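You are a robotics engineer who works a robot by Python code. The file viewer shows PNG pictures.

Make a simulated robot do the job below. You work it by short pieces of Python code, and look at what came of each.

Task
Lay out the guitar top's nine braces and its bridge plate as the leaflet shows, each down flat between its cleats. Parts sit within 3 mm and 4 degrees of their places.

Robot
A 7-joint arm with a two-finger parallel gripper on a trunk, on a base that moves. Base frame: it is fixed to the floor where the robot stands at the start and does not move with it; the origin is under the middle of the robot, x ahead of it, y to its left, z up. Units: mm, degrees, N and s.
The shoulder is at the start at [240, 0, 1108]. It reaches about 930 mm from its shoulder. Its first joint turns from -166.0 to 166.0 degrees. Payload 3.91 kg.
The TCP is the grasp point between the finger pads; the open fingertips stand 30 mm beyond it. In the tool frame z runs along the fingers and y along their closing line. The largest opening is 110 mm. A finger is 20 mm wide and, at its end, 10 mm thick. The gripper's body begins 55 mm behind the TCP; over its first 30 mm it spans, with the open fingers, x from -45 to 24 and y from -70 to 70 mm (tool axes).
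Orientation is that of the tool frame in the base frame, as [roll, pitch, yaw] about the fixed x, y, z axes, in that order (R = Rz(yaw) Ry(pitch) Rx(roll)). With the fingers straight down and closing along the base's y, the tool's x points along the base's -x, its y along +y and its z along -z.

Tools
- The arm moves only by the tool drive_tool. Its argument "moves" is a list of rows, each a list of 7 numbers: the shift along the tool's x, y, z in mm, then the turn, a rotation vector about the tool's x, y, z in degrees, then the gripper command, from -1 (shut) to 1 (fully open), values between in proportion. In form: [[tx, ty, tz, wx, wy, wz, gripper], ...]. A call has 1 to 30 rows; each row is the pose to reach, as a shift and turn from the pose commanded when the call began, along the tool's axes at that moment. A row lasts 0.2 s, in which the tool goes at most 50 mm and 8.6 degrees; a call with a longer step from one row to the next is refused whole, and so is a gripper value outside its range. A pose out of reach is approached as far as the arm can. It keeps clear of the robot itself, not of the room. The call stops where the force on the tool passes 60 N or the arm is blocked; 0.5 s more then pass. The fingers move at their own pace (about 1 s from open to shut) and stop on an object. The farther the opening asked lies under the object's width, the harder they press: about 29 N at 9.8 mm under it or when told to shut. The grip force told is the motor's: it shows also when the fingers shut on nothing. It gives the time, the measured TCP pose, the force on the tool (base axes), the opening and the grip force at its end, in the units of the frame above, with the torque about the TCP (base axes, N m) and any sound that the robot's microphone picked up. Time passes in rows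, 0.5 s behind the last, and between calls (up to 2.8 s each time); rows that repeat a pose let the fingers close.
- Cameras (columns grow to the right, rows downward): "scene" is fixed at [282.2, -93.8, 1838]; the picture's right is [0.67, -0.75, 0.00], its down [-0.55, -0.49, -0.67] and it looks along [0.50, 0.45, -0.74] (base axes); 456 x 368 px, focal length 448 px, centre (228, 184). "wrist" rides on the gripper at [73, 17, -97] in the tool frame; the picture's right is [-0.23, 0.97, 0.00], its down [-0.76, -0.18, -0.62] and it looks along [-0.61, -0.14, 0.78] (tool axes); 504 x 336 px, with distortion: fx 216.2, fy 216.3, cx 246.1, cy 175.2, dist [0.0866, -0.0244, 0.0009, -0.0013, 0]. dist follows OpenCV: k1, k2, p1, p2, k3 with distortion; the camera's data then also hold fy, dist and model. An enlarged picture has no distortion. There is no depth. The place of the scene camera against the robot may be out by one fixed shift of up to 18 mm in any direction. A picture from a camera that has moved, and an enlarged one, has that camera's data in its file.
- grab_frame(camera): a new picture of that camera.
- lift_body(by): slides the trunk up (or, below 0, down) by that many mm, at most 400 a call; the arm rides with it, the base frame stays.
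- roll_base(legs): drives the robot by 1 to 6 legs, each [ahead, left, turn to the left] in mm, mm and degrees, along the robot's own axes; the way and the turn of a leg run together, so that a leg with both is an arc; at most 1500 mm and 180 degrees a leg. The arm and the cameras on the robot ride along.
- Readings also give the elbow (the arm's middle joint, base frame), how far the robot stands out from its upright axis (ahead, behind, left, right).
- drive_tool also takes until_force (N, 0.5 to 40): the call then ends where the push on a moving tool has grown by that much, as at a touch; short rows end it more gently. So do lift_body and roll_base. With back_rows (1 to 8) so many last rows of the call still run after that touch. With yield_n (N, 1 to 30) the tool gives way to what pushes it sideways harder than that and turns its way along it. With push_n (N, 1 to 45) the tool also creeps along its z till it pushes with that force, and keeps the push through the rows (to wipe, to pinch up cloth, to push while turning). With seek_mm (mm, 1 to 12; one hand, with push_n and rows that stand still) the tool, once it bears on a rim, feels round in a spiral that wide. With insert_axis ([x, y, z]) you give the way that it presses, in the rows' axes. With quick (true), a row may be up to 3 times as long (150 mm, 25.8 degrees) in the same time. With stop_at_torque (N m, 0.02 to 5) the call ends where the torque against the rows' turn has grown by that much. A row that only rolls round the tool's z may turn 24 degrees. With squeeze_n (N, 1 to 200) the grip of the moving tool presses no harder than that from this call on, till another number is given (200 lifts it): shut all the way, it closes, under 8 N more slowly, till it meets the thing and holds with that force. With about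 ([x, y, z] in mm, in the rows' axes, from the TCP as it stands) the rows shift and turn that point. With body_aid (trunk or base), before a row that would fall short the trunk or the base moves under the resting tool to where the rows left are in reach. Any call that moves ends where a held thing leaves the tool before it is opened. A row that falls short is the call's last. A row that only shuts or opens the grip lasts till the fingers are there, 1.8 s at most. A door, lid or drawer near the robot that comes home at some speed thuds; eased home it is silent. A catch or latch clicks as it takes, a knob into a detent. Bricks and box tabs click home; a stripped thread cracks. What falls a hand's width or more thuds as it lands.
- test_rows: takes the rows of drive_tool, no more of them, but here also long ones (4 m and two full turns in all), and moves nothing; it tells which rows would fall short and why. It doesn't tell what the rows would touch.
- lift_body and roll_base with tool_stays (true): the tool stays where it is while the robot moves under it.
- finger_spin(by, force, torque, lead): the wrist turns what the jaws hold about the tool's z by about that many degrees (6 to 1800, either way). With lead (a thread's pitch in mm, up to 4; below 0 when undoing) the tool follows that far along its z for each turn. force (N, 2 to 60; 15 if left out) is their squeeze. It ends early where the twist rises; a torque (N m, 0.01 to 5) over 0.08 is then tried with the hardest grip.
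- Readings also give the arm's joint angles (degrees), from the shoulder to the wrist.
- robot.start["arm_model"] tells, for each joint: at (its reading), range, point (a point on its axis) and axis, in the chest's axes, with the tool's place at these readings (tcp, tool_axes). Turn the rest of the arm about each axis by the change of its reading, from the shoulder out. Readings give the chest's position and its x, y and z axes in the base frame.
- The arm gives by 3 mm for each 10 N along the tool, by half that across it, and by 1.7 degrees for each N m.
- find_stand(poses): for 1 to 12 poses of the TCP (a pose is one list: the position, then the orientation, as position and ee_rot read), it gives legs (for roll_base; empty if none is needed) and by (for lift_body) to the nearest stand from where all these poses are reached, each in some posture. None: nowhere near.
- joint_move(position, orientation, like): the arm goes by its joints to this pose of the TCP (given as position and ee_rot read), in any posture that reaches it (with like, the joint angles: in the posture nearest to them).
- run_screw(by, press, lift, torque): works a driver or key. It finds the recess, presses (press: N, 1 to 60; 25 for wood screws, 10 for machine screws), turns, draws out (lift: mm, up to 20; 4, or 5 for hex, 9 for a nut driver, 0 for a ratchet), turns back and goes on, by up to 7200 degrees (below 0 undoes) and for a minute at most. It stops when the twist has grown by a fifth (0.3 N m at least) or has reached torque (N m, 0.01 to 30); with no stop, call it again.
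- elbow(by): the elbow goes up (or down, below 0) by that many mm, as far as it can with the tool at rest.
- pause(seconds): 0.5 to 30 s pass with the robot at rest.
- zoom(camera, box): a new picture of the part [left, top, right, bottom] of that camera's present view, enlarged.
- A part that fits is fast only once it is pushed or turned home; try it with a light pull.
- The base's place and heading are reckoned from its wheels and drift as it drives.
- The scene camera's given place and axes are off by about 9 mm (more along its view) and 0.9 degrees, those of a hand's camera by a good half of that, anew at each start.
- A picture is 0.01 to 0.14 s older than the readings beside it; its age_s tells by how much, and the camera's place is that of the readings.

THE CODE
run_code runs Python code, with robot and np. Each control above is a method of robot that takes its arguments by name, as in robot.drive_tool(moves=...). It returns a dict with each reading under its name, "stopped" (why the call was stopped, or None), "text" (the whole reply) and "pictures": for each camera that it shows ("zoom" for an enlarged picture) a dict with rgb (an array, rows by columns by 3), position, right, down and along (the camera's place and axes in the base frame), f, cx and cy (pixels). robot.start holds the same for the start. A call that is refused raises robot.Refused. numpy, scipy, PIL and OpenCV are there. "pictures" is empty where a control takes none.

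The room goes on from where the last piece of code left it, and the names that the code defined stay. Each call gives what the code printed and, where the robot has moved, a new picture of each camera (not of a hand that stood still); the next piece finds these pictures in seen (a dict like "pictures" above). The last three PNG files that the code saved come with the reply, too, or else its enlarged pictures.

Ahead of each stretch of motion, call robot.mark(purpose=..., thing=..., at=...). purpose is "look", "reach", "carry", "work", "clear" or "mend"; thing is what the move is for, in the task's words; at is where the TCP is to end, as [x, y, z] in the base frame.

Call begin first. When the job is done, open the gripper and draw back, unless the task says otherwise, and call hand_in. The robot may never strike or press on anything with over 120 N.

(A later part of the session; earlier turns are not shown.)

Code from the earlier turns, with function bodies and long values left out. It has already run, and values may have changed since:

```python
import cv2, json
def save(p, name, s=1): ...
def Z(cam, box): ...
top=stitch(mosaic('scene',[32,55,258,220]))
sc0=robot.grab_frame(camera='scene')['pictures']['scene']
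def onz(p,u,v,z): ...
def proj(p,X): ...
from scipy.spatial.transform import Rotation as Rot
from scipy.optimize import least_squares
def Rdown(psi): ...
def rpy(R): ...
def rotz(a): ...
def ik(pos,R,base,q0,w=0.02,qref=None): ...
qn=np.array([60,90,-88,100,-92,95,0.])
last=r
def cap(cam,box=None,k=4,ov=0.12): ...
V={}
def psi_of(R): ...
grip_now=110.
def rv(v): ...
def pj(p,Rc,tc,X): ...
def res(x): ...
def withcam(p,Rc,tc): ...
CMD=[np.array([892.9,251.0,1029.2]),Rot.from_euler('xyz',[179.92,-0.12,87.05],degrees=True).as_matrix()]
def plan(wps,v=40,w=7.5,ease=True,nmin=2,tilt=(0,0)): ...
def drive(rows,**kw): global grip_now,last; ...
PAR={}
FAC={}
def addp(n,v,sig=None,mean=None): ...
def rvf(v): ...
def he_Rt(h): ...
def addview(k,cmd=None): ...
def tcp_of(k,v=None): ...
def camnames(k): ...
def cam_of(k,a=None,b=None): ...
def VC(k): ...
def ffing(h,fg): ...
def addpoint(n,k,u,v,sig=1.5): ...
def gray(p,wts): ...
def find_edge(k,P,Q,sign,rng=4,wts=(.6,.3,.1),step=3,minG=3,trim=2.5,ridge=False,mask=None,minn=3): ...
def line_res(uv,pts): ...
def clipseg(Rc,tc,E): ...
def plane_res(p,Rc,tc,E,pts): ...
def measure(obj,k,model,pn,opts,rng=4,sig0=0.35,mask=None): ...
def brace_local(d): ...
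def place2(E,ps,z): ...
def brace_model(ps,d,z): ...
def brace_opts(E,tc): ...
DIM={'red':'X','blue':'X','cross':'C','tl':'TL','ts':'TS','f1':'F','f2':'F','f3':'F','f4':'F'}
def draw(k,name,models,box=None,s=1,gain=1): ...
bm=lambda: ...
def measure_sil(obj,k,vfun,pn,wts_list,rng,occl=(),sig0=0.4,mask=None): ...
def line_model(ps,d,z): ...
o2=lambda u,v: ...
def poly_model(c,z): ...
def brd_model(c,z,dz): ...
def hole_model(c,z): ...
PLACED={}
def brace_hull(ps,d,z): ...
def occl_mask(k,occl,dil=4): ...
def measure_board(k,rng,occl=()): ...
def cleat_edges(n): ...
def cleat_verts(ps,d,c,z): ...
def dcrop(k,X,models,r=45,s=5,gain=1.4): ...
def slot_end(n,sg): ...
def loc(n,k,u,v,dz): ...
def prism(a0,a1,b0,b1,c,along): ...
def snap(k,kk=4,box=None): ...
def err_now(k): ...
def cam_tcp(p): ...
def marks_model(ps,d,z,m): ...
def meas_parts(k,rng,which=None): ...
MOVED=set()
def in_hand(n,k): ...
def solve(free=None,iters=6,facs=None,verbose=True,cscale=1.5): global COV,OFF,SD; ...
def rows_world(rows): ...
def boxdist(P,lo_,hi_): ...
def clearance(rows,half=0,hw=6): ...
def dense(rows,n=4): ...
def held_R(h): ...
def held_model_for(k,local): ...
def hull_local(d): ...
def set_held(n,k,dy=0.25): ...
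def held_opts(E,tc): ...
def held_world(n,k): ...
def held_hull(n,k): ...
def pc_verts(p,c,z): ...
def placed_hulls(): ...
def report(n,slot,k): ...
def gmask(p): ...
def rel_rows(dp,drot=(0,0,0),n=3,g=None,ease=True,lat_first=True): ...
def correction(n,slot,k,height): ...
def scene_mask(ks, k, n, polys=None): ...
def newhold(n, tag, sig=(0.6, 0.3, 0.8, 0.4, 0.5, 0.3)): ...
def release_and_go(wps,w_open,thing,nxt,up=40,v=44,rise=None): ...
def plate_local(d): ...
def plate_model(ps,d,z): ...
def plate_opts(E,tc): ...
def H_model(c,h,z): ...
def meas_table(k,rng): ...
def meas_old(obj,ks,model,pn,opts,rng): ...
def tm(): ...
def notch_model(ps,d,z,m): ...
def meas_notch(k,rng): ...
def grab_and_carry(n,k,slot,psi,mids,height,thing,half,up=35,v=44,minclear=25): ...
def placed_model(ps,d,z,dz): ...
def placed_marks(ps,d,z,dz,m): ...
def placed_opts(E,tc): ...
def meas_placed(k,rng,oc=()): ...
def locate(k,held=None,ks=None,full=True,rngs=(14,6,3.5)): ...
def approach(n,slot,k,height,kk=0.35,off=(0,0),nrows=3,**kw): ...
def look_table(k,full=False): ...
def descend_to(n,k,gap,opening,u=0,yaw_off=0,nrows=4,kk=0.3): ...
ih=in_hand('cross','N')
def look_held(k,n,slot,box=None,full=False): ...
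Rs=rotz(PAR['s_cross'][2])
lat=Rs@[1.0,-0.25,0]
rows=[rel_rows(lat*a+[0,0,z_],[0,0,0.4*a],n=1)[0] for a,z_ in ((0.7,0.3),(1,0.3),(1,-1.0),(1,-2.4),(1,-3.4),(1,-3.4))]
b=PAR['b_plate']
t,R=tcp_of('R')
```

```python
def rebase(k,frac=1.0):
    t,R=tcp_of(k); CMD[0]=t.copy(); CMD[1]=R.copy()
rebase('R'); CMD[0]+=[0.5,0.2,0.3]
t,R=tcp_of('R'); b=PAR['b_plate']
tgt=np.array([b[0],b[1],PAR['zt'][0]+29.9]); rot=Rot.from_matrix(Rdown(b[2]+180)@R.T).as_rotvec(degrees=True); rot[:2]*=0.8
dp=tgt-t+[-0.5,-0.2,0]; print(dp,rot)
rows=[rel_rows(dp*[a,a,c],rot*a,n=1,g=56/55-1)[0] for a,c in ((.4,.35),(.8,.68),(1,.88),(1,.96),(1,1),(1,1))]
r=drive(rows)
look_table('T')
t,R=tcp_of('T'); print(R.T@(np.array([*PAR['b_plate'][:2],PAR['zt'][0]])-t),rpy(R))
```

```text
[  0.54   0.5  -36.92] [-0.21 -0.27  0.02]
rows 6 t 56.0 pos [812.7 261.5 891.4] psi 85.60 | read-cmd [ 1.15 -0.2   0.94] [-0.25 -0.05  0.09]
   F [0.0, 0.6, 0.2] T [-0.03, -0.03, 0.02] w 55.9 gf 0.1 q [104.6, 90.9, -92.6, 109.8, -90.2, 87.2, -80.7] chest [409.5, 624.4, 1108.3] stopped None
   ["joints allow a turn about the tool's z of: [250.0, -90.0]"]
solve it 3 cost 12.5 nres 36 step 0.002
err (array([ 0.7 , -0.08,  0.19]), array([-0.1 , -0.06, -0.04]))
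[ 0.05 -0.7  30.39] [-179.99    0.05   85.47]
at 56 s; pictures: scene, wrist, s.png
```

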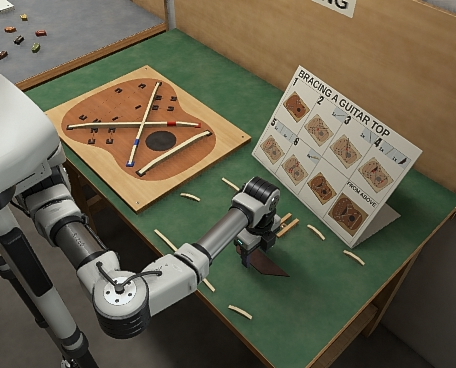

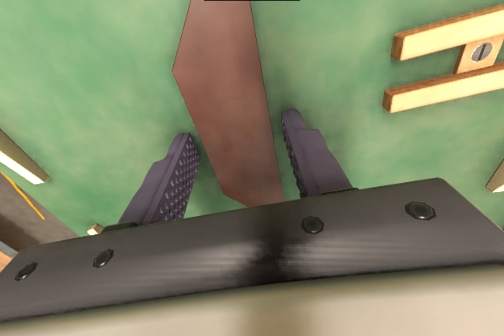

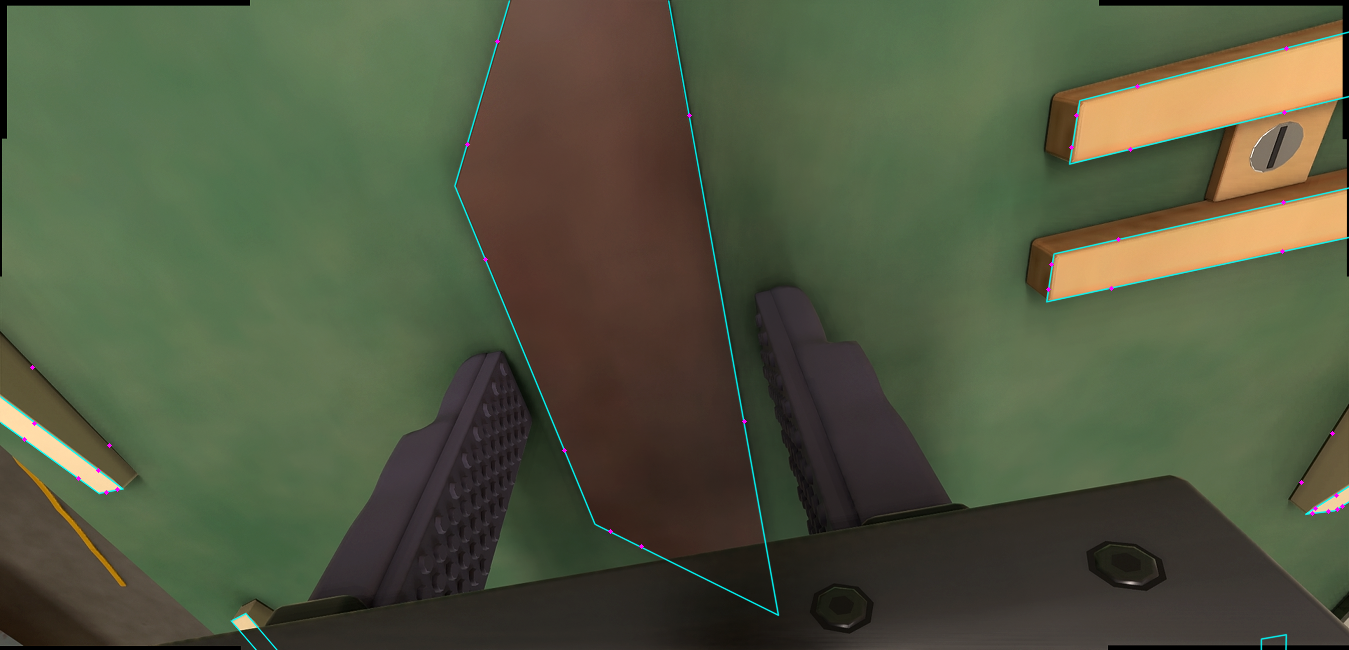

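```python
r=drive([[0,0,0.4,0,0,0,grip_now/55-1],[0,0,0.4,0,0,0,-1]])
P=PAR['plo'].reshape(4,2); c=P.mean(0); yaw=(PAR['s_red'][2]+PAR['s_blue'][2])/2-90
def plate_gaps(c,yaw):
    E=place2(plate_local(PAR['d_P'])[:4,0],[*c,yaw],0)[:,:2]; out=[]
    for n,ids in (('red',(0,3)),('blue',(1,2))):
        q=PAR['q_'+n]; nn=rotz(q[2])[:2,1]; out+=[abs((E[i]-q[:2])@nn)-PAR['d_X'][1]/2 for i in ids]
    p=PAR['pc']; nn=rotz(p[2])[:2,1]; out+=[-(E[i]-p[:2])@nn-PAR['cl'][2]/2 for i in (0,1)]
    return np.array(out)
print(c,yaw,plate_gaps(c,yaw))
s=least_squares(lambda x:plate_gaps(x[:2],x[2])-x[3],[*c,yaw,0.5]); print(s.x,plate_gaps(s.x[:2],s.x[2]))
addp('s_plate',s.x[:3]); DIM['plate']='P'
```

```text
rows 2 t 57.3 pos [812.6 261.3 891.8] psi 85.50 | read-cmd [ 1.05 -0.4   1.74] [ 0.02 -0.48 -0.01]
   F [0.0, 0.1, 0.3] T [-0.02, 0.01, -0.01] w 43.8 gf 28.8 q [104.8, 90.8, -92.5, 109.8, -90.0, 87.0, -80.9] chest [409.5, 624.4, 1108.3] stopped None
   ["joints allow a turn about the tool's z of: [250.0, -90.0]"]
[941.52 899.41] -4.349086253773521 [0.5  0.5  0.52 0.16 0.87 0.89]
[941.38 899.68  -4.37   0.62] [0.63 0.61 0.79 0.45 0.56 0.67]
at 57 s; pictures: scene, wrist
```

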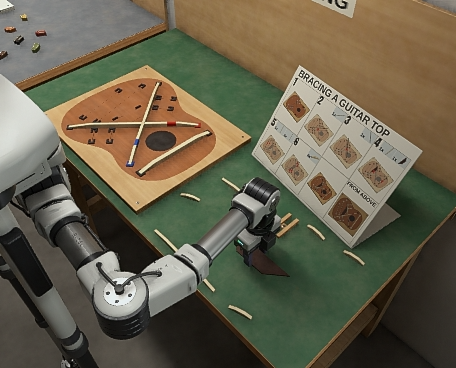

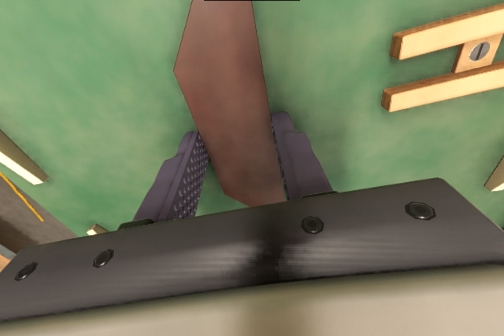

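```python
plate_local_h=lambda d: plate_local(d)*[-1,-1,1]
def plate_hull_local(d): return plate_local_h(d)[:,0]
def held_hull(n,k): return held_model_for(k,plate_hull_local if DIM[n]=='P' else hull_local)(PAR['v_'+k],PAR['h_'+n],PAR['d_'+DIM[n]])
def plate_hull_placed(): return place2(plate_local(PAR['d_P'])[:,0],PAR['s_plate'],PAR['zb'][0])
def held_plate_opts(E,tc):
    o=[]
    for e in E[:4]:
        d=e[1]-e[0]; out=np.array([-d[1],d[0],0]); out/=np.linalg.norm(out); v=tc-e.mean(0); fac=(v@out)/v[2]
        o.append(dict(sign=-1,wts=(1,0,0),trim=8) if fac<0.02 else dict(sign=1,wts=(1,0,0),trim=8,sig=2) if fac>0.3 else None)
    return o+[dict(sign=-1,wts=(1,0,0),trim=8,sig=1.5) if (x is None or x['sign']==1) else None for x in o]
def locate(k,held=None,ks=None,full=True,rngs=(14,6,3.5)):
    for i,rng in enumerate(rngs):
        hh=[held_hull(held,k)] if held else []; oc=placed_hulls()+hh
        measure_board(k,rng,oc); measure_sil('pc',k,pc_verts,['pc','cl','zb'],[(1,0,0)]*2,rng,mask=occl_mask(k,oc,int(rng)+2))
        fr=['v_'+k]
        if i>0: meas_placed(k,min(rng,4),hh); fr+=['q_'+n for n in PLACED if 'q_'+n in PAR]
        if held:
            pn=['v_'+k,'h_'+held,'d_'+DIM[held]]; loc_,op=(plate_local_h,held_plate_opts) if DIM[held]=='P' else (brace_local,held_opts)
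            measure('held',k,held_model_for(k,loc_),pn,op,rng=min(rng,7)); fr.append('h_'+held)
            if ks and i>0: measure('held',ks,held_model_for(k,loc_),pn,op,rng=min(rng,4))
        solve(free=None if (full and i==len(rngs)-1) else fr,iters=5,verbose=(i==len(rngs)-1))
def look_held(k,n,slot,box=None,full=False):
    snap(k); ks='S'+k
    c,_=held_world(n,k); hull=held_hull(n,k); uv=proj(VC('top'),hull); uv=(uv-[top['cx'],top['cy']])/top['f']*447.7+[228,184]
    V[ks]=cap('scene',box=[uv[:,0].min()-8,uv[:,1].min()-8,uv[:,0].max()+8,uv[:,1].max()+8],k=6); scene_mask(ks,k,n)
    locate(k,n,ks if DIM[n]!='P' else None,full=full,rngs=(14,6,3.5)); print('err',err_now(k),'h',PAR['h_'+n])
    hm=held_model_for(k,plate_local_h if DIM[n]=='P' else brace_local)(PAR['v_'+k],PAR['h_'+n],PAR['d_'+DIM[n]])
    draw(k,'dE.png',[hm],s=0.8); draw(ks,'dS.png',[hm],s=1.5)
    return report(n,slot,k)
addp('h_plate',[0.05,0,30.2,0,0,0],[0.5,0.4,0.5,0.6,0.5,0.3])
s=PAR['s_plate']; hov=s[:2]+2*rotz(s[2])[:2,1]; x,y,z=CMD[0]
wp=[(x,y,z+30,psi_of(CMD[1]),0),(850,480,965,118,0),(932,850,965,172,0),(*hov,PAR['zb'][0]+30.2+23,s[2]+180,0)]
rows=plan(wp,v=40); c=clearance(dense(rows),97,23); print(c,len(rows)); assert c.min()>25
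t=robot.test_rows(moves=rows)['text']; assert t.startswith('every'),t
robot.mark(purpose='carry', thing='bridge plate', at=[float(s[0]),float(s[1]),910.5])
r=drive(rows); MOVED.add('plate')
look_held('U','plate','plate');
```

```text
[149.81 164.6  179.88 184.87] 20
rows 20 t 61.7 pos [942.4 902.8 932.6] psi 175.60 | read-cmd [ 0.87  1.13 -0.47] [-0.04 -0.5  -0.03]
   F [0.0, -0.2, -0.7] T [-0.01, -0.03, -0.01] w 43.8 gf 28.9 q [17.0, 96.1, -90.9, 100.7, -84.6, 88.0, -92.4] chest [409.4, 624.4, 1108.1] stopped None
   ["joints allow a turn about the tool's z of: [270.0, -80.0]"]
solve it 4 cost 147.7 nres 198 step 0.013
err (array([ 0.96,  2.44, -0.01]), array([-0.17, -0.28, -0.22])) h [ 0.66  0.11 30.26 -0.2   0.34  0.11]
centre (along, across, up) [-0.26 -4.53 22.93] rpy [-0.05  0.63 -0.12] ends [-0.27 -4.73 21.87] [-0.26 -4.34 23.99]
at 62 s; pictures: scene, wrist, dE.png, dS.png
```

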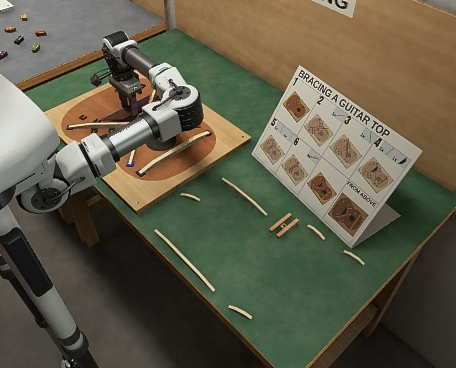

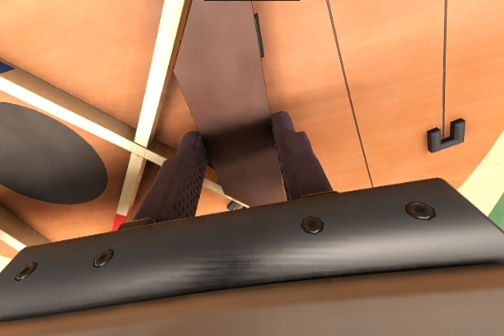

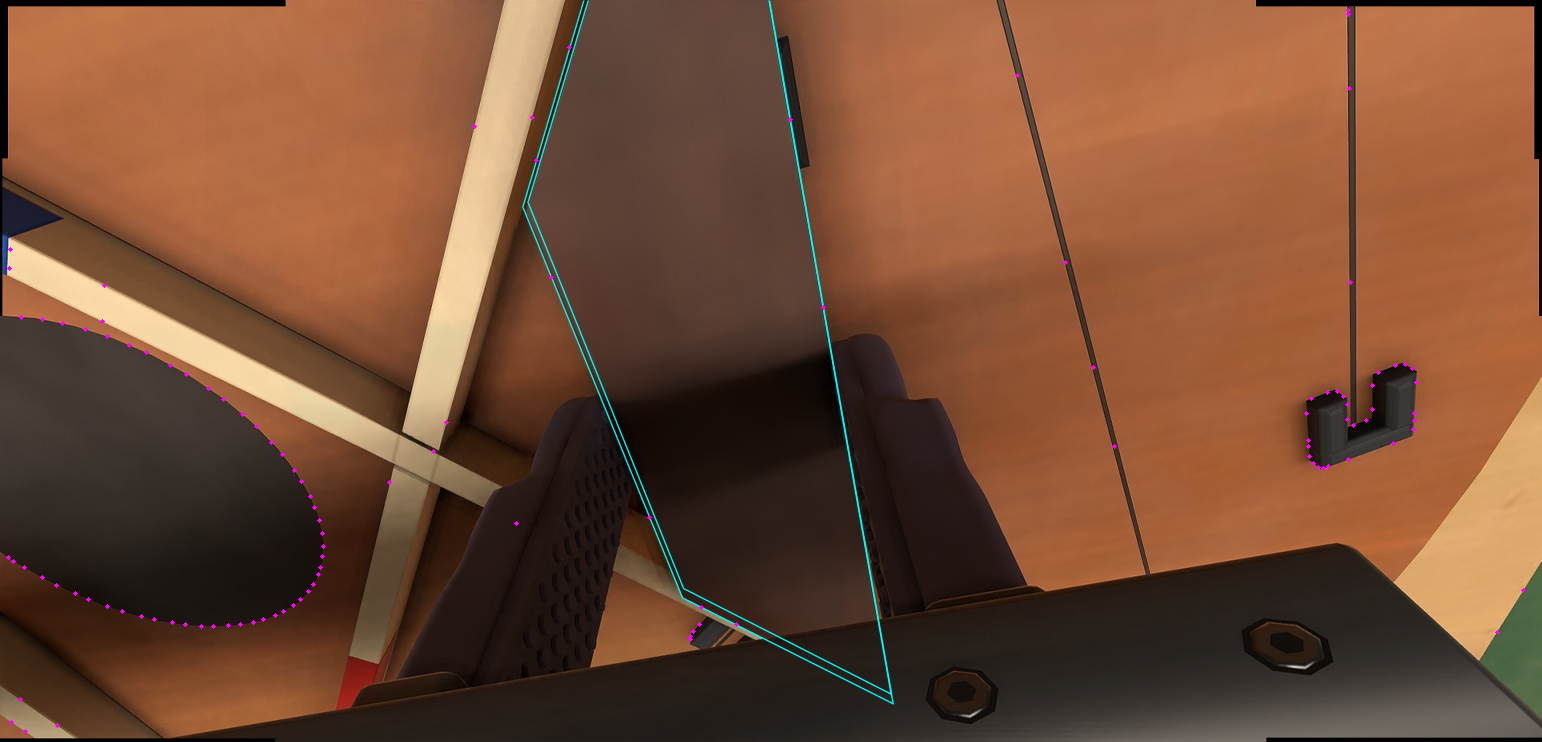

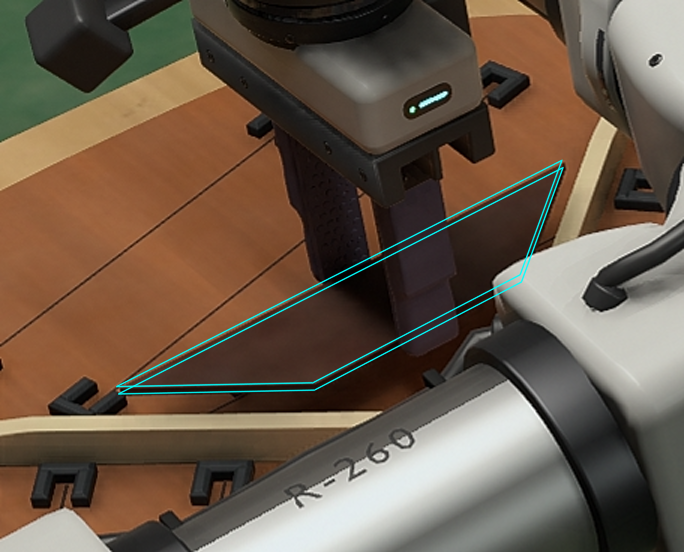

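```python
def plate_scene(k,n):
    ks='S'+k; V[ks]['gm']=V[ks]['valid'].copy()
    # hide the fingers and the arm
    Rc,tc=cam_of(ks); t,R=tcp_of(k); m=np.zeros(V[ks]['valid'].shape,np.uint8)
    for sg in (-1,1):
        P=np.array([[a,sg*b,c] for a in (-13,13) for b in (21,41) for c in (-60,31)])@R.T+t
        cv2.fillConvexPoly(m,cv2.convexHull(np.int32(pj(V[ks],Rc,tc,P))),1)
    im=V[ks]['rgb'].astype(float); arm=((im.min(2)>95)&(im.max(2)-im.min(2)<22)).astype(np.uint8); arm=cv2.dilate(cv2.morphologyEx(arm,cv2.MORPH_OPEN,np.ones((7,7),np.uint8)),np.ones((13,13),np.uint8))
    V[ks]['gm']&=(m==0)&(arm==0)
    pn=['v_'+k,'h_'+n,'d_P']
    for rng in (4,3,2.5):
        measure('held',ks,held_model_for(k,plate_local_h),pn,held_plate_opts,rng=rng); measure('held',k,held_model_for(k,plate_local_h),pn,held_plate_opts,rng=rng+2)
        solve(free=['v_'+k,'h_'+n],iters=5,verbose=False)
    print(PAR['h_'+n],SD['h_'+n],FAC[('held',ks)][0](*[PAR[x] for x in FAC[('held',ks)][1]]).round(1),FAC[('held',k)][0](*[PAR[x] for x in FAC[('held',k)][1]]).round(1))
    hm=held_model_for(k,plate_local_h)(PAR['v_'+k],PAR['h_'+n],PAR['d_P'])
    draw(ks,'dS.png',[],s=3.5,gain=1.8)
    return report(n,'plate',k)
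plate_scene('U','plate')
```

```text
[ 0.69 -0.12 30.83  0.71  0.38 -0.12] [0.07 0.05 0.08 0.3  0.09 0.08] [ 0.9  0.3 -0.9 -1.2 -1.3 -1.4 -0.3 -0.  -1.6 -2.1 -0.7 -0. ] [-0.7 -1.9 -0.4 -0.4  3.2 -0.5 -0.  -3.1]
centre (along, across, up) [-0.23 -4.29 22.35] rpy [ 0.85  0.68 -0.34] ends [-0.24 -4.85 21.2 ] [-0.23 -3.72 23.49]
at 62 s; pictures: dS.png
```

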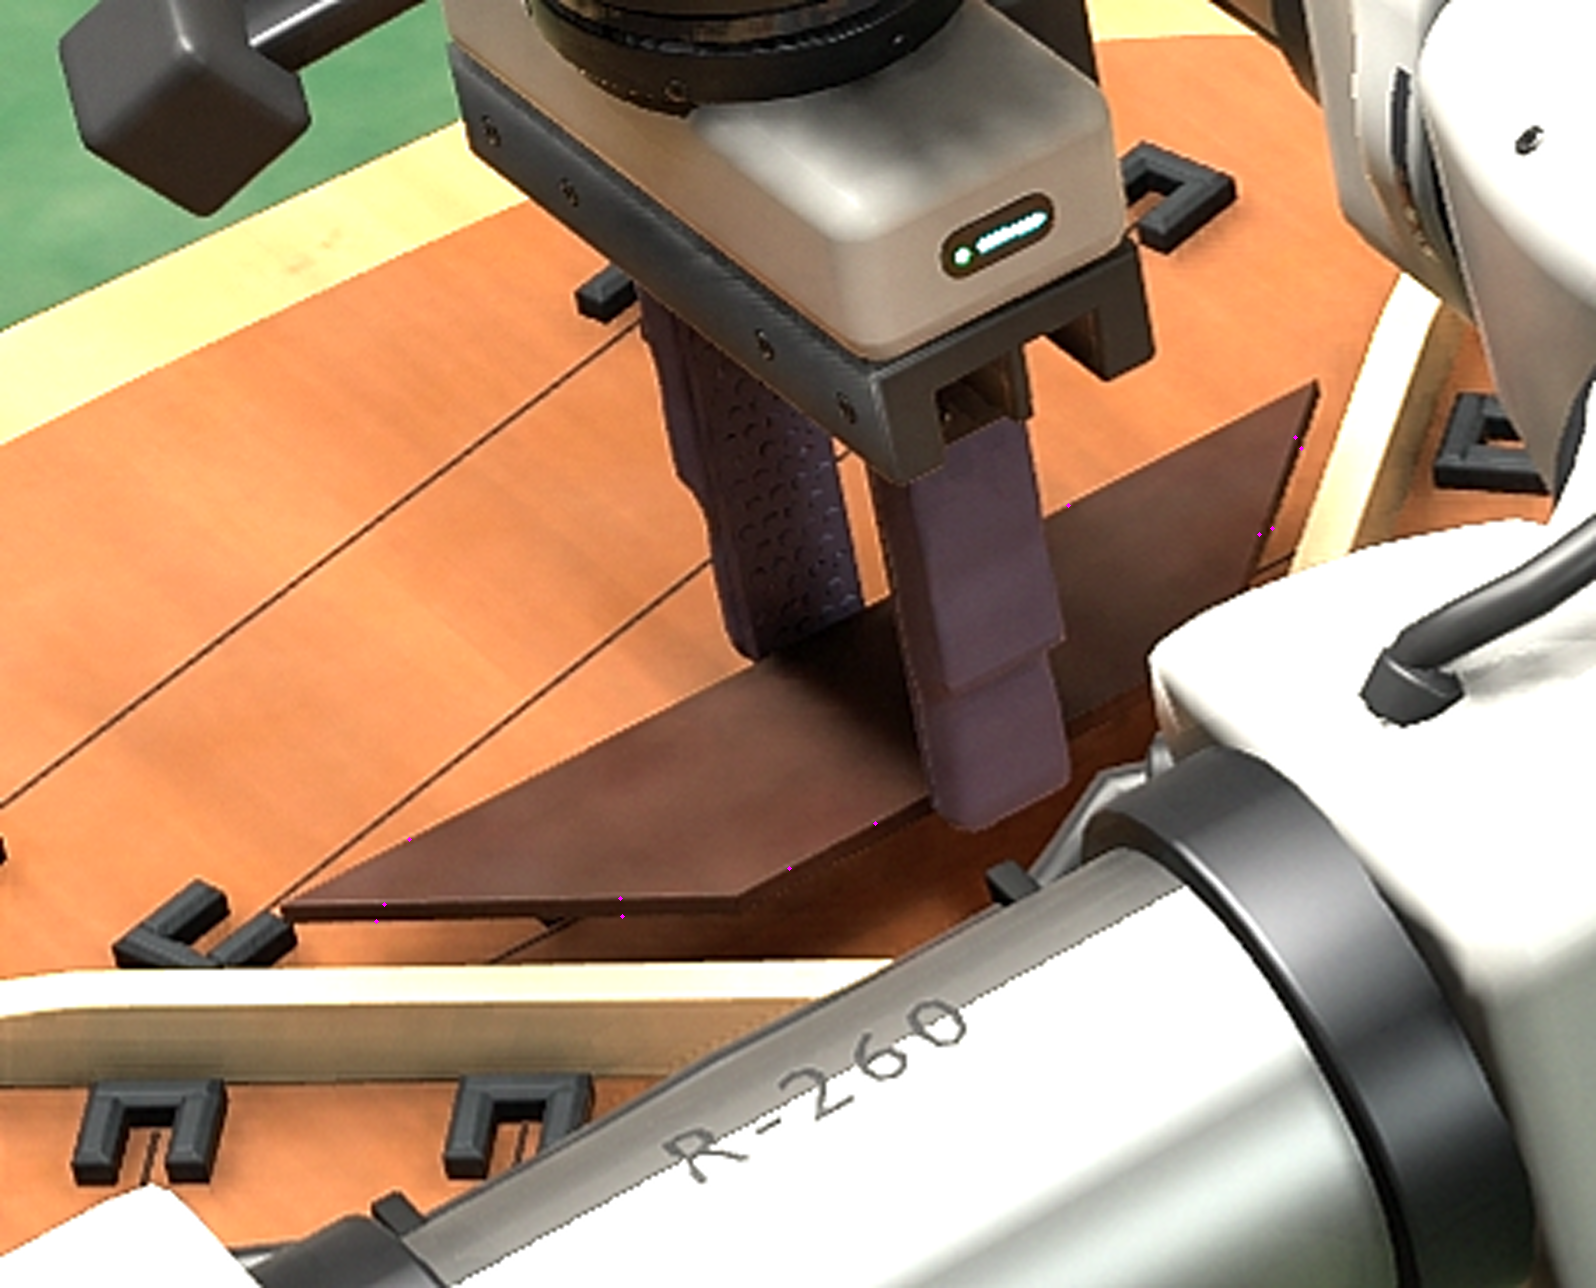

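```python
def approach(n,slot,k,height,kk=0.35,off=(0,0),nrows=3,kt=0.5,ky=None,**kw):
    dp,rot=correction(n,slot,k,height); e,er=err_now(k); ky=kk if ky is None else ky
    dp[:2]+=(1-kk)*e[:2]+rotz(PAR['s_'+slot][2])[:2,:2]@np.array(off); rot[2]+=(1-ky)*er[2]; rot[:2]*=kt
    print('step',dp,rot); rows=rel_rows(dp,rot,nrows)
    if 'until_force' in kw: rows+=[rows[-1]]
    return drive(rows,**kw)
r=approach('plate','plate','U',8.8,kk=0.5,off=(0,1.2),nrows=4,kt=0.7,ky=0.6,until_force=4)
look_held('W','plate','plate'); plate_scene('W','plate');
```

```text
centre (along, across, up) [-0.23 -4.29 22.35] rpy [ 0.85  0.68 -0.34] ends [-0.24 -4.85 21.2 ] [-0.23 -3.72 23.49]
step [  0.34  -2.33 -13.56] [0.63 0.43 0.25]
rows 5 t 62.9 pos [941.4 900.1 919.9] psi 176.00 | read-cmd [-0.47  0.76  0.39] [-0.13 -0.37  0.12]
   F [0.9, -0.6, -0.6] T [-0.03, 0.01, 0.0] w 43.8 gf 29.0 q [17.7, 94.9, -91.7, 101.0, -85.3, 86.9, -93.3] chest [409.5, 624.4, 1108.1] stopped None
   ["joints allow a turn about the tool's z of: [270.0, -70.0]"]
solve it 4 cost 183.2 nres 218 step 0.002
err (array([0.66, 1.63, 1.19]), array([-0.29, -0.15,  0.04])) h [ 0.25 -0.01 30.89  0.89  0.3   0.01]
centre (along, across, up) [-0.63 -1.54  9.94] rpy [ 0.57 -0.01  0.31] ends [-0.63 -1.02  9.95] [-0.63 -2.05  9.93]
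[ 0.27 -0.02 30.94  0.92  0.34  0.01] [0.05 0.03 0.06 0.23 0.07 0.05] [ 0.6  0.9 -1.4 -1.7  3.4  3.6] [-0.7 -0.6 -1.  -0.4  0.4 -1.3  0.5 -0.2]
centre (along, across, up) [-0.61 -1.53  9.89] rpy [0.6  0.04 0.3 ] ends [-0.61 -1.02  9.83] [-0.61 -2.04  9.95]
at 63 s; pictures: scene, wrist, dE.png, dS.png
```

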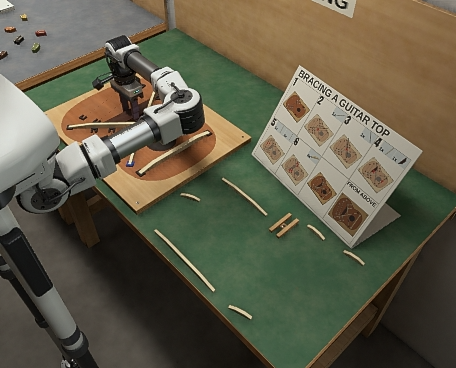

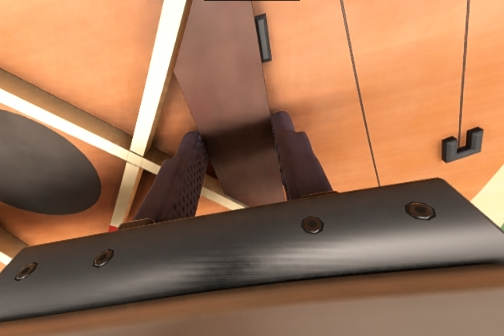

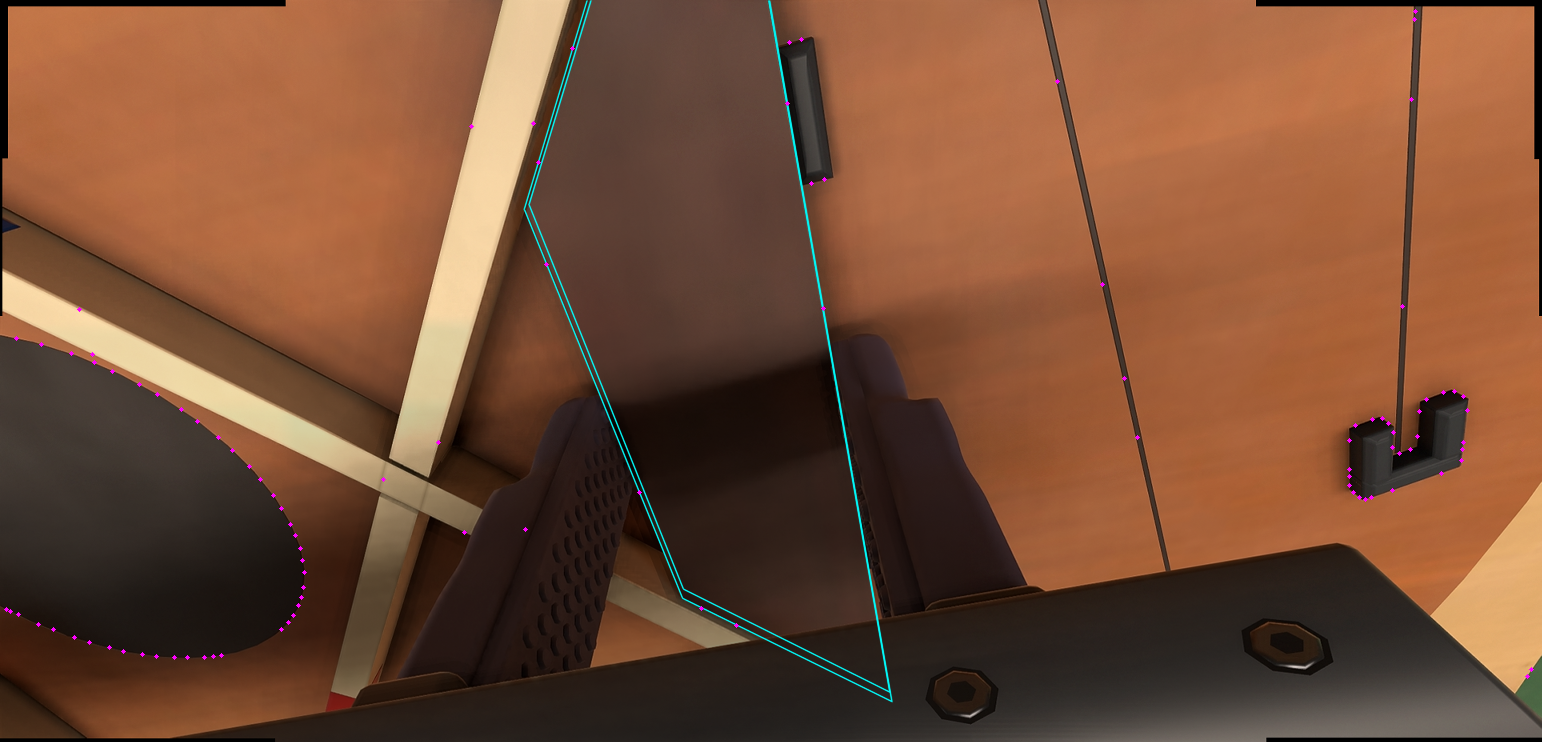

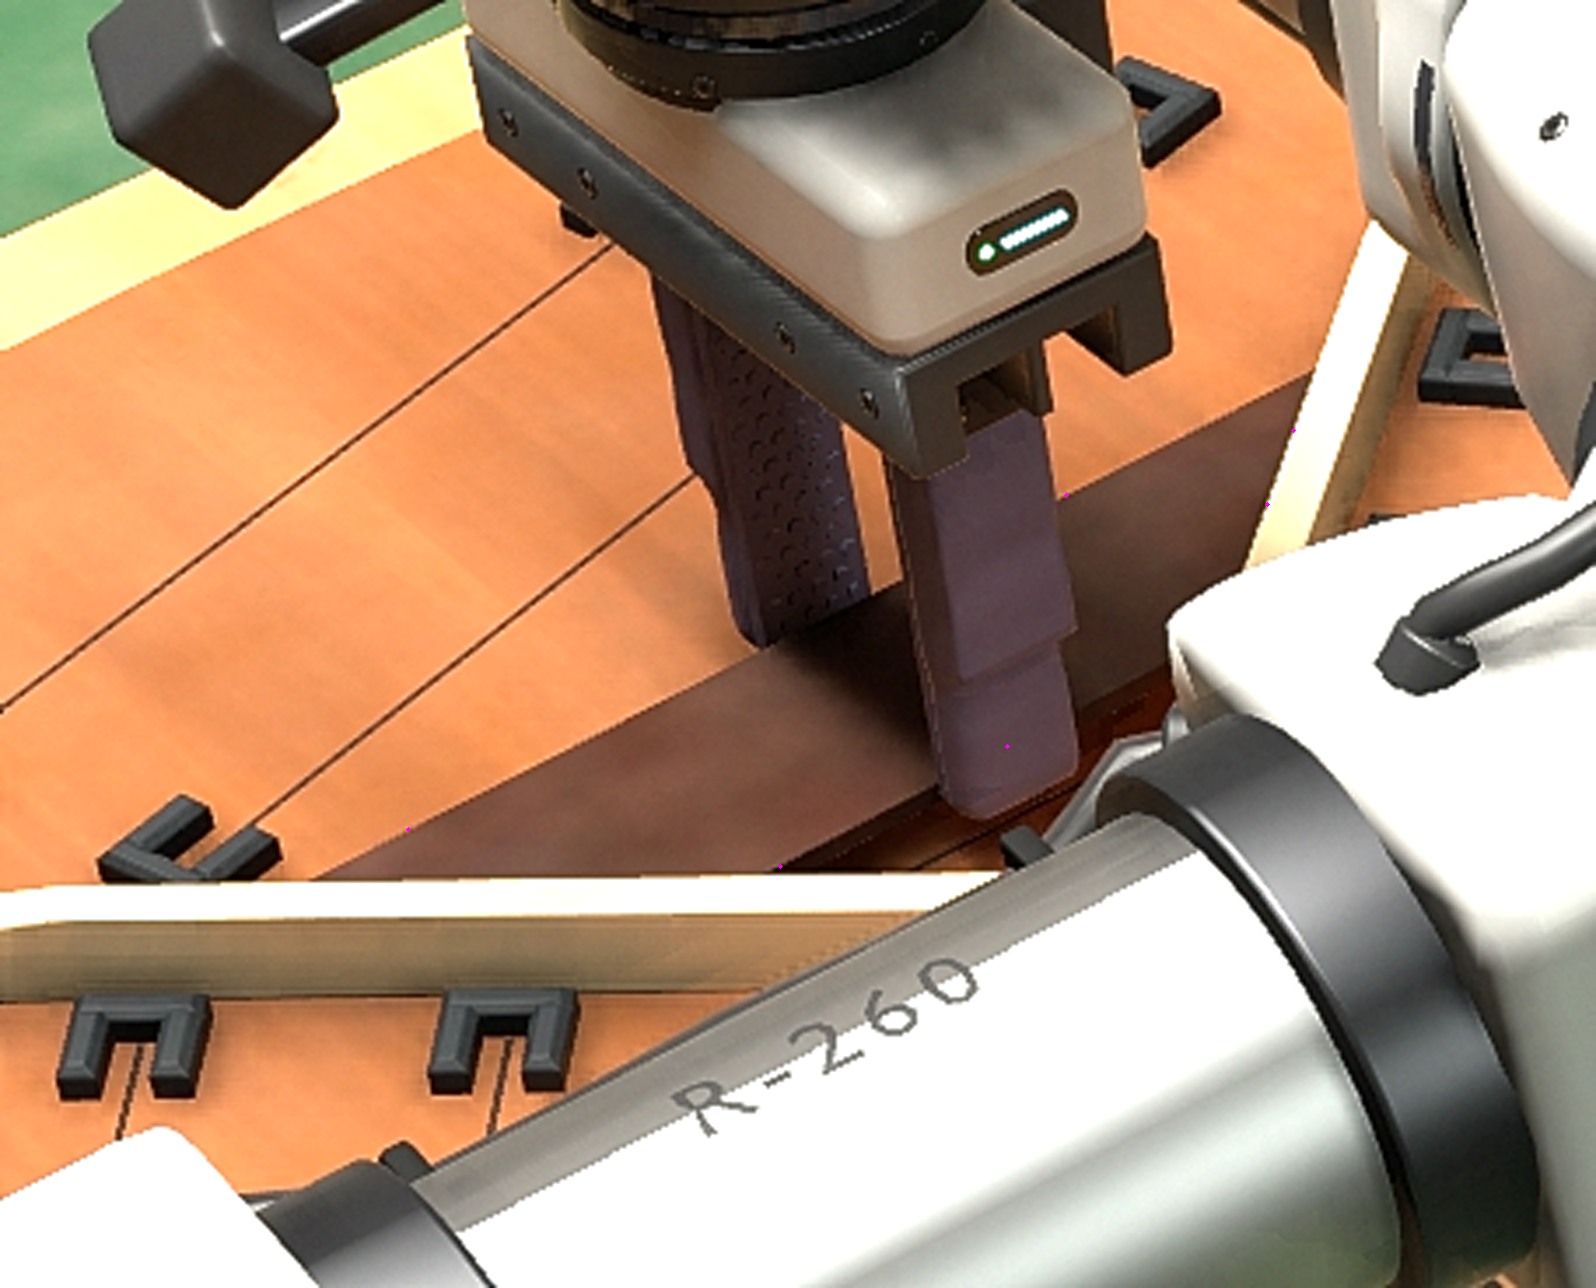

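```python
dp,rot=correction('plate','plate','W',-0.3); dp[:2]+=rotz(PAR['s_plate'][2])[:2,:2]@[0,-0.1]+0.1*err_now('W')[0][:2]; rot*=[0.4,0.4,0.8]; print(dp,rot)
rows=[rel_rows(dp*[a,a,c],rot*a,n=1)[0] for a,c in ((.7,.08),(1,.2),(1,.4),(1,.65),(1,.87),(1,1),(1,1))]
r=drive(rows,until_force=7)
newhold('plate','plate2',sig=(0.6,0.3,1.0,1.0,0.6,0.3)); look_held('X','plate2','plate');
```

```text
centre (along, across, up) [-0.61 -1.53  9.89] rpy [0.6  0.04 0.3 ] ends [-0.61 -1.02  9.83] [-0.61 -2.04  9.95]
[ -0.67  -1.74 -10.19] [ 0.24 -0.   -0.24]
rows 7 t 64.6 pos [942.9 897.  910.8] psi 175.70 | read-cmd [ 1.7  -0.6   1.48] [-0.28 -0.47  0.06]
   F [0.5, 1.0, 2.6] T [-0.06, -0.02, 0.03] w 43.8 gf 29.5 q [18.0, 94.3, -92.5, 101.4, -86.2, 86.1, -92.9] chest [409.3, 624.4, 1108.1] stopped None
   ["joints allow a turn about the tool's z of: [270.0, -70.0]"]
solve it 4 cost 170.8 nres 192 step 0.005
err (array([0.69, 1.56, 2.08]), array([-0.42, -0.2 , -0.05])) h [ 1.02  0.55 29.3   0.86 -0.3  -0.11]
centre (along, across, up) [ 0.61 -0.29  2.23] rpy [ 0.43 -0.56 -0.15] ends [ 0.6  -0.54  3.18] [ 0.61 -0.04  1.29]
at 65 s; pictures: scene, wrist, dE.png, dS.png
```

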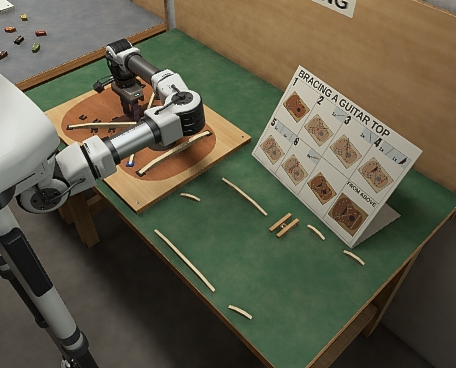

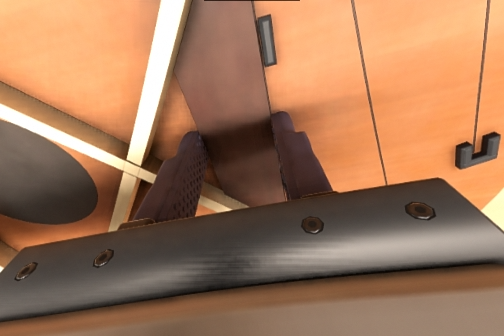

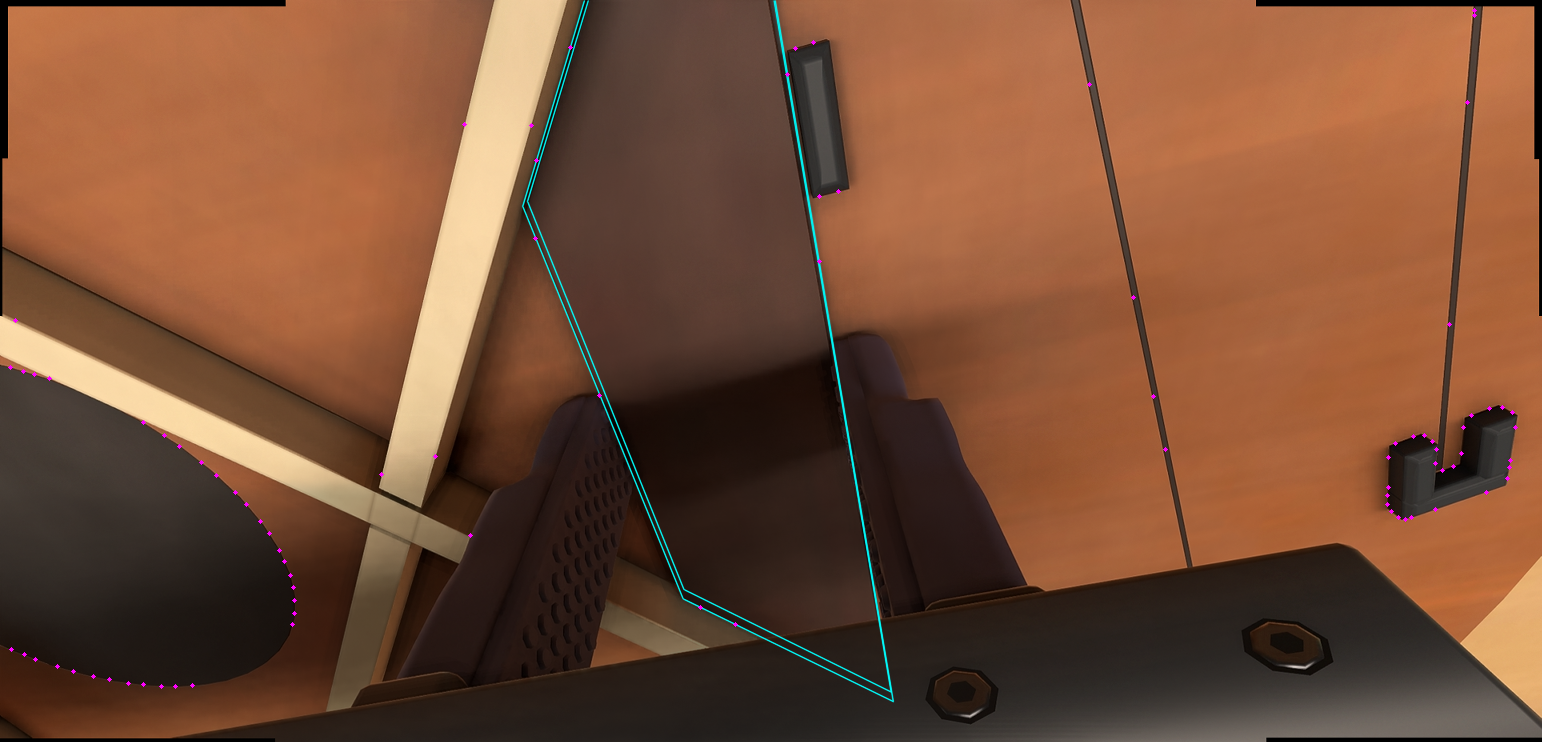

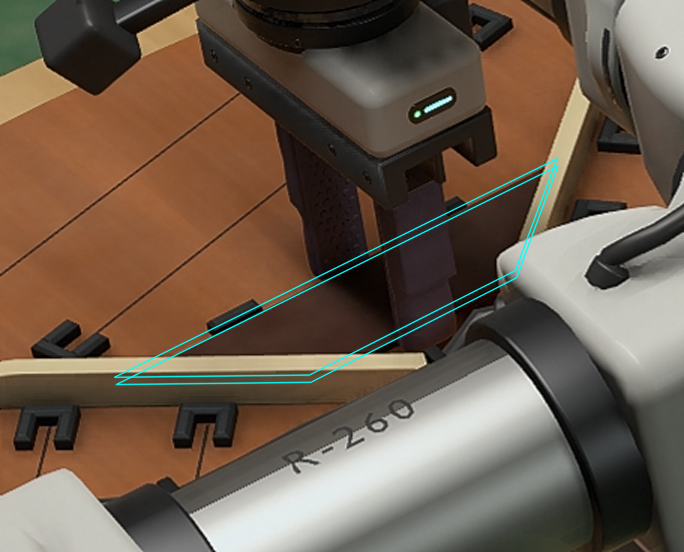

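```python
FAC.pop(('held','X'),None)
for kk_ in ('SU','SW'): FAC.pop(('held',kk_),None)
# my record of the commanded pose has drifted: centre it on the last three fits
CMD[0]+=[0.6,1.0,0.4]; CMD[1]=rvf(np.array([-0.2,-0.15,0]))@CMD[1]
b=PAR['b_tl']
r=release_and_go([(840,660,975,138,40),(b[0],b[1],938,b[2],28)],54,'bridge plate','long tone bar')
PLACED['plate']=1
look_table('Y'); ih=in_hand('tl','Y'); print(ih[0],rpy(ih[1]))
V['SY']=cap('scene',box=[50,60,230,200],k=6); draw('SY','SH.png',[plate_model(PAR['s_plate'],PAR['d_P'],PAR['zb']+PAR['dzp'])[:4]],box=(250,180,750,480),s=3,gain=1.3);
```

```text
rows 1 t 65.4 pos [942.2 897.6 909.9] psi 175.70 | read-cmd [ 0.4  -1.    0.18] [-0.27 -0.2   0.06]
   F [-0.7, -0.5, 0.8] T [-0.02, -0.04, 0.0] w 53.9 gf 0.4 q [18.0, 94.3, -92.6, 101.4, -86.2, 86.2, -92.9] chest [409.4, 624.4, 1108.1] stopped None
   ['mean force: [-0.2, 0.28, 2.1]', "joints allow a turn about the tool's z of: [270.0, -70.0]"]
clear [999.   271.42 311.75 278.61] 17
Traceback (most recent call last):
  File "code53", line 7, in <module>
    r=release_and_go([(840,660,975,138,40),(b[0],b[1],938,b[2],28)],54,'bridge plate','long tone bar')
  File "code34", line 7, in release_and_go
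    t=robot.test_rows(moves=rows)['text']; assert t.startswith('every'),t
                                                  ~~~~~~~~~~~~^^^^^^^^^
AssertionError: would fall short: row 16, 17 (row 16: the arm would meet the robot's body; short by 9.0 mm and 2.0 degrees; another posture of the arm reaches the last pose; with body_aid the robot looks for a place from which the rows are in reach)
at 65 s; pictures: scene, wrist
```

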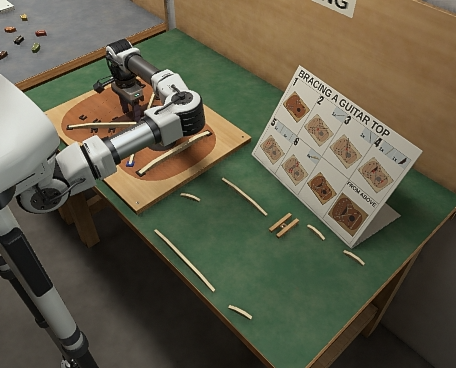

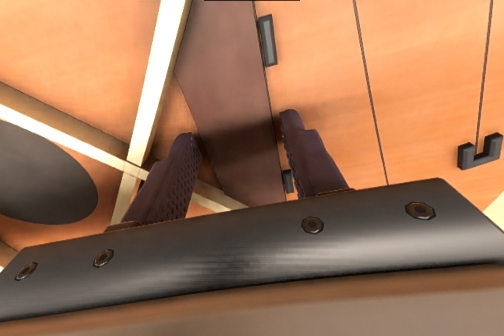

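```python
PLACED['plate']=1
def longrows(poses,g=-0.5):
    return [[*map(float,CMD[1].T@(np.array(p)-CMD[0])),*map(float,Rot.from_matrix(CMD[1].T@R).as_rotvec(degrees=True)),g] for p,R in poses]
x,y,z=CMD[0]; up=((x,y,z+50),CMD[1])
def tst(name,via,p,psi,tilt=0):
    R=Rdown(psi)@rvf(np.array([0,tilt,0.]))
    print(name,robot.test_rows(moves=longrows([up]+[(v[:3],Rdown(v[3])) for v in via]+[((p[0],p[1],935),R),((p[0],p[1],893),R)]))['text'][:230])
b=PAR['b_tl']
for u in (-60,-40,-20,0,20,40): tst('tl %d'%u,[(840,660,975,138)],b[:2]+u*rotz(b[2])[:2,0],b[2])
for tl_ in (-10,10): tst('tl tilt %d'%tl_,[(840,660,975,138)],b[:2],b[2],tl_)
b=PAR['b_f3']; tst('f3',[(840,560,975,138)],b[:2],b[2])
b=PAR['b_f2n']; tst('f2n',[(840,560,975,138),(900,200,975,100)],b[:2],b[2])
for tl_ in (-10,10): tst('f2n tilt %d'%tl_,[(840,560,975,138),(900,200,975,100)],b[:2],b[2],tl_)
b=PAR['b_f1']; tst('f1',[(840,560,975,138)],b[:2],b[2])
print(last['text'])
```

```text
tl -60 would fall short: row 3, 4 (row 3: the arm would meet the robot's body; short by 57.0 mm and 9.0 degrees; another posture of the arm reaches the last pose; with body_aid the robot looks for a place from which the rows are in reach
tl -40 would fall short: row 3, 4 (row 3: the arm would meet the robot's body; short by 42.0 mm and 6.0 degrees; another posture of the arm reaches the last pose; with body_aid the robot looks for a place from which the rows are in reach
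tl -20 would fall short: row 3, 4 (row 3: the arm would meet the robot's body; short by 31.0 mm and 5.0 degrees; another posture of the arm reaches the last pose; with body_aid the robot looks for a place from which the rows are in reach
tl 0 would fall short: row 3, 4 (row 3: the arm would meet the robot's body; short by 22.0 mm and 4.0 degrees; another posture of the arm reaches the last pose; with body_aid the robot looks for a place from which the rows are in reach
tl 20 would fall short: row 3, 4 (row 3: joint 4 at its end (1 is at the shoulder); short by 139.0 mm and 25.0 degrees; another posture of the arm reaches the last pose; with body_aid the robot looks for a place from which the rows are 
tl 40 would fall short: row 3, 4 (row 3: joint 4 at its end (1 is at the shoulder); short by 141.0 mm and 27.0 degrees; the last pose is in reach with the trunk moved by 50.0 mm; with body_aid the robot looks for a place from which the 
tl tilt -10 would fall short: row 3, 4 (row 3: joint 4 at its end (1 is at the shoulder); short by 179.0 mm and 30.0 degrees; the last pose is in reach with the trunk moved by 50.0 mm; with body_aid the robot looks for a place from which the 
tl tilt 10 would fall short: row 3, 4 (row 3: the arm would meet the robot's body; short by 32.0 mm and 6.0 degrees; another posture of the arm reaches the last pose; with body_aid the robot looks for a place from which the rows are in reach
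f3 would fall short: row 3, 4 (row 3: the arm would meet the robot's body; short by 101.0 mm and 9.0 degrees; another posture of the arm reaches the last pose; with body_aid the robot looks for a place from which the rows are in reac
f2n every row is in reach
f2n tilt -10 every row is in reach
f2n tilt 10 would fall short: row 4, 5 (row 4: the arm is stretched; short by 24.0 mm and 2.0 degrees; no clear posture reaches the last pose from here; it does with the base 71.0 mm ahead and -71.0 to the left; it does with the tool turned b
f1 every row is in reach
t: 65.4
position: [942.2, 897.6, 909.9]
ee_rot: [179.6, -0.1, 175.7]
contact_force: [-0.7, -0.5, 0.8]
mean force: [-0.2, 0.28, 2.1]
ft_torque: [-0.02, -0.04, 0.0]
width: 53.9
grasp_force: 0.4
joint angles: [18.0, 94.3, -92.6, 101.4, -86.2, 86.2, -92.9]
elbow: [863.1, 545.0, 1134.7]
joints allow a turn about the tool's z of: [270.0, -70.0]
trunk travel left (down, up): [-624.0, 58.0]
robot x, y, heading: [268.5, 623.6, -0.4]
stands out: [716.0, 340.0, 340.0, 340.0]
chest position: [409.4, 624.4, 1108.1]
chest axes: [[1.0, -0.0069, 0.0001], [0.0069, 1.0, 0.0], [-0.0001, 0.0, 1.0]]
at 65 s; pictures: scene, wrist
```

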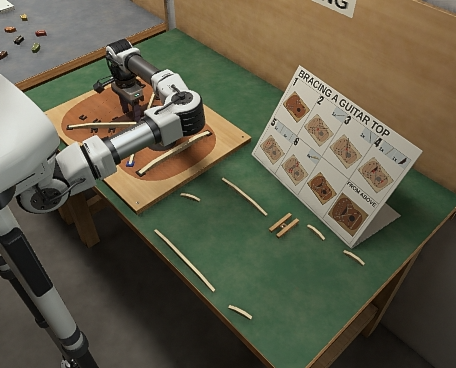

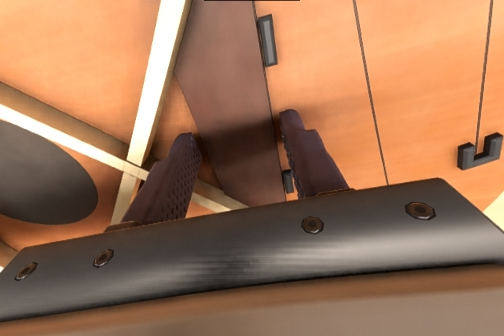

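```python
Mc=VC('M')
for uv in ((40,370),(250,195),(105,10)):
    for zz in (60,150,250):
        X=onz(Mc,uv[0]/0.7,uv[1]/0.7,zz); d=X[:2]-[268.5,623.6]; print(uv,zz,X,np.linalg.norm(d).round(0),np.degrees(np.arctan2(d[1],d[0])).round(0))
print('bench edge',onz(VC('parts'),697,1100,860),onz(VC('parts'),3,402,860),onz(VC('top'),3,408,860))
print('left leg foot',onz(withcam(sc0,*cam_of('top')),268/3,740/3,0))
save(Z('scene',[0,130,260,368]),'s.png',2)
base=(282.3,681.7,-18.4,1108)
for k,v in {'tl':(683,376,84),'ts':(943.5,414,84),'f1':(978,192,82),'f2':(978,75.5,90),'f3':(673,190,103),'f4':(838,520,111),'tlp':(962,981,11),'tsp':(916,1025,11),'fa':(1085,889,127),'fb':(1041,856,127),'fc':(837,872,45),'fd':(798,911,45)}.items():
    q,er,pts=ik([v[0],v[1],895],Rdown(v[2]),base,qn,w=np.array([.002,.05,.05,.002,.02,.02,0.0])); print(k,q.round(0),round(er,1))
```

```text
(40, 370) 60 [-473.26  462.69   60.  ] 759.0 -168.0
(40, 370) 150 [-357.79  462.02  150.  ] 647.0 -166.0
(40, 370) 250 [-229.49  461.29  250.  ] 524.0 -162.0
(250, 195) 60 [114.66 507.48  60.  ] 193.0 -143.0
(250, 195) 150 [175.84 502.69 150.  ] 152.0 -127.0
(250, 195) 250 [243.82 497.36 250.  ] 129.0 -101.0
(105, 10) 60 [129.81 748.26  60.  ] 186.0 138.0
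(105, 10) 150 [189.59 721.23 150.  ] 126.0 129.0
(105, 10) 250 [256.01 691.19 250.  ] 69.0 100.0
bench edge [634.77  95.38 860.  ] [665.95 510.95 860.  ] [ 713.35 1131.59  860.  ]
left leg foot [ 776.97 1218.5     0.  ]
tl [107.  88. -91. 144. -92.  91. -65.] 0.0
ts [ 60.  88. -90. 109. -92.  91. -53.] 0.0
f1 [ 59.  88. -89.  72. -92.  91. -88.] 0.0
f2 [  48.   89.  -88.   35.  -92.   90. -121.] 0.0
f3 [ 108.   88.  -90.  115.  -92.   91. -114.] 0.0
f4 [ 64.  88. -91. 135. -92.  91. -58.] 0.0
tlp [-17.  88. -89.  83. -92.  91.  70.] 0.0
tsp [-22.  88. -89.  84. -92.  91.  77.] 0.0
fa [-11.  88. -89.  66. -92.  91. -68.] 0.0
fb [ -2.  88. -89.  83. -92.  91. -60.] 0.0
fc [  2.  88. -90. 120. -92.  91.  54.] 0.0
fd [ -5.  88. -90. 120. -92.  91.  62.] 0.0
at 65 s; pictures: s.png
```

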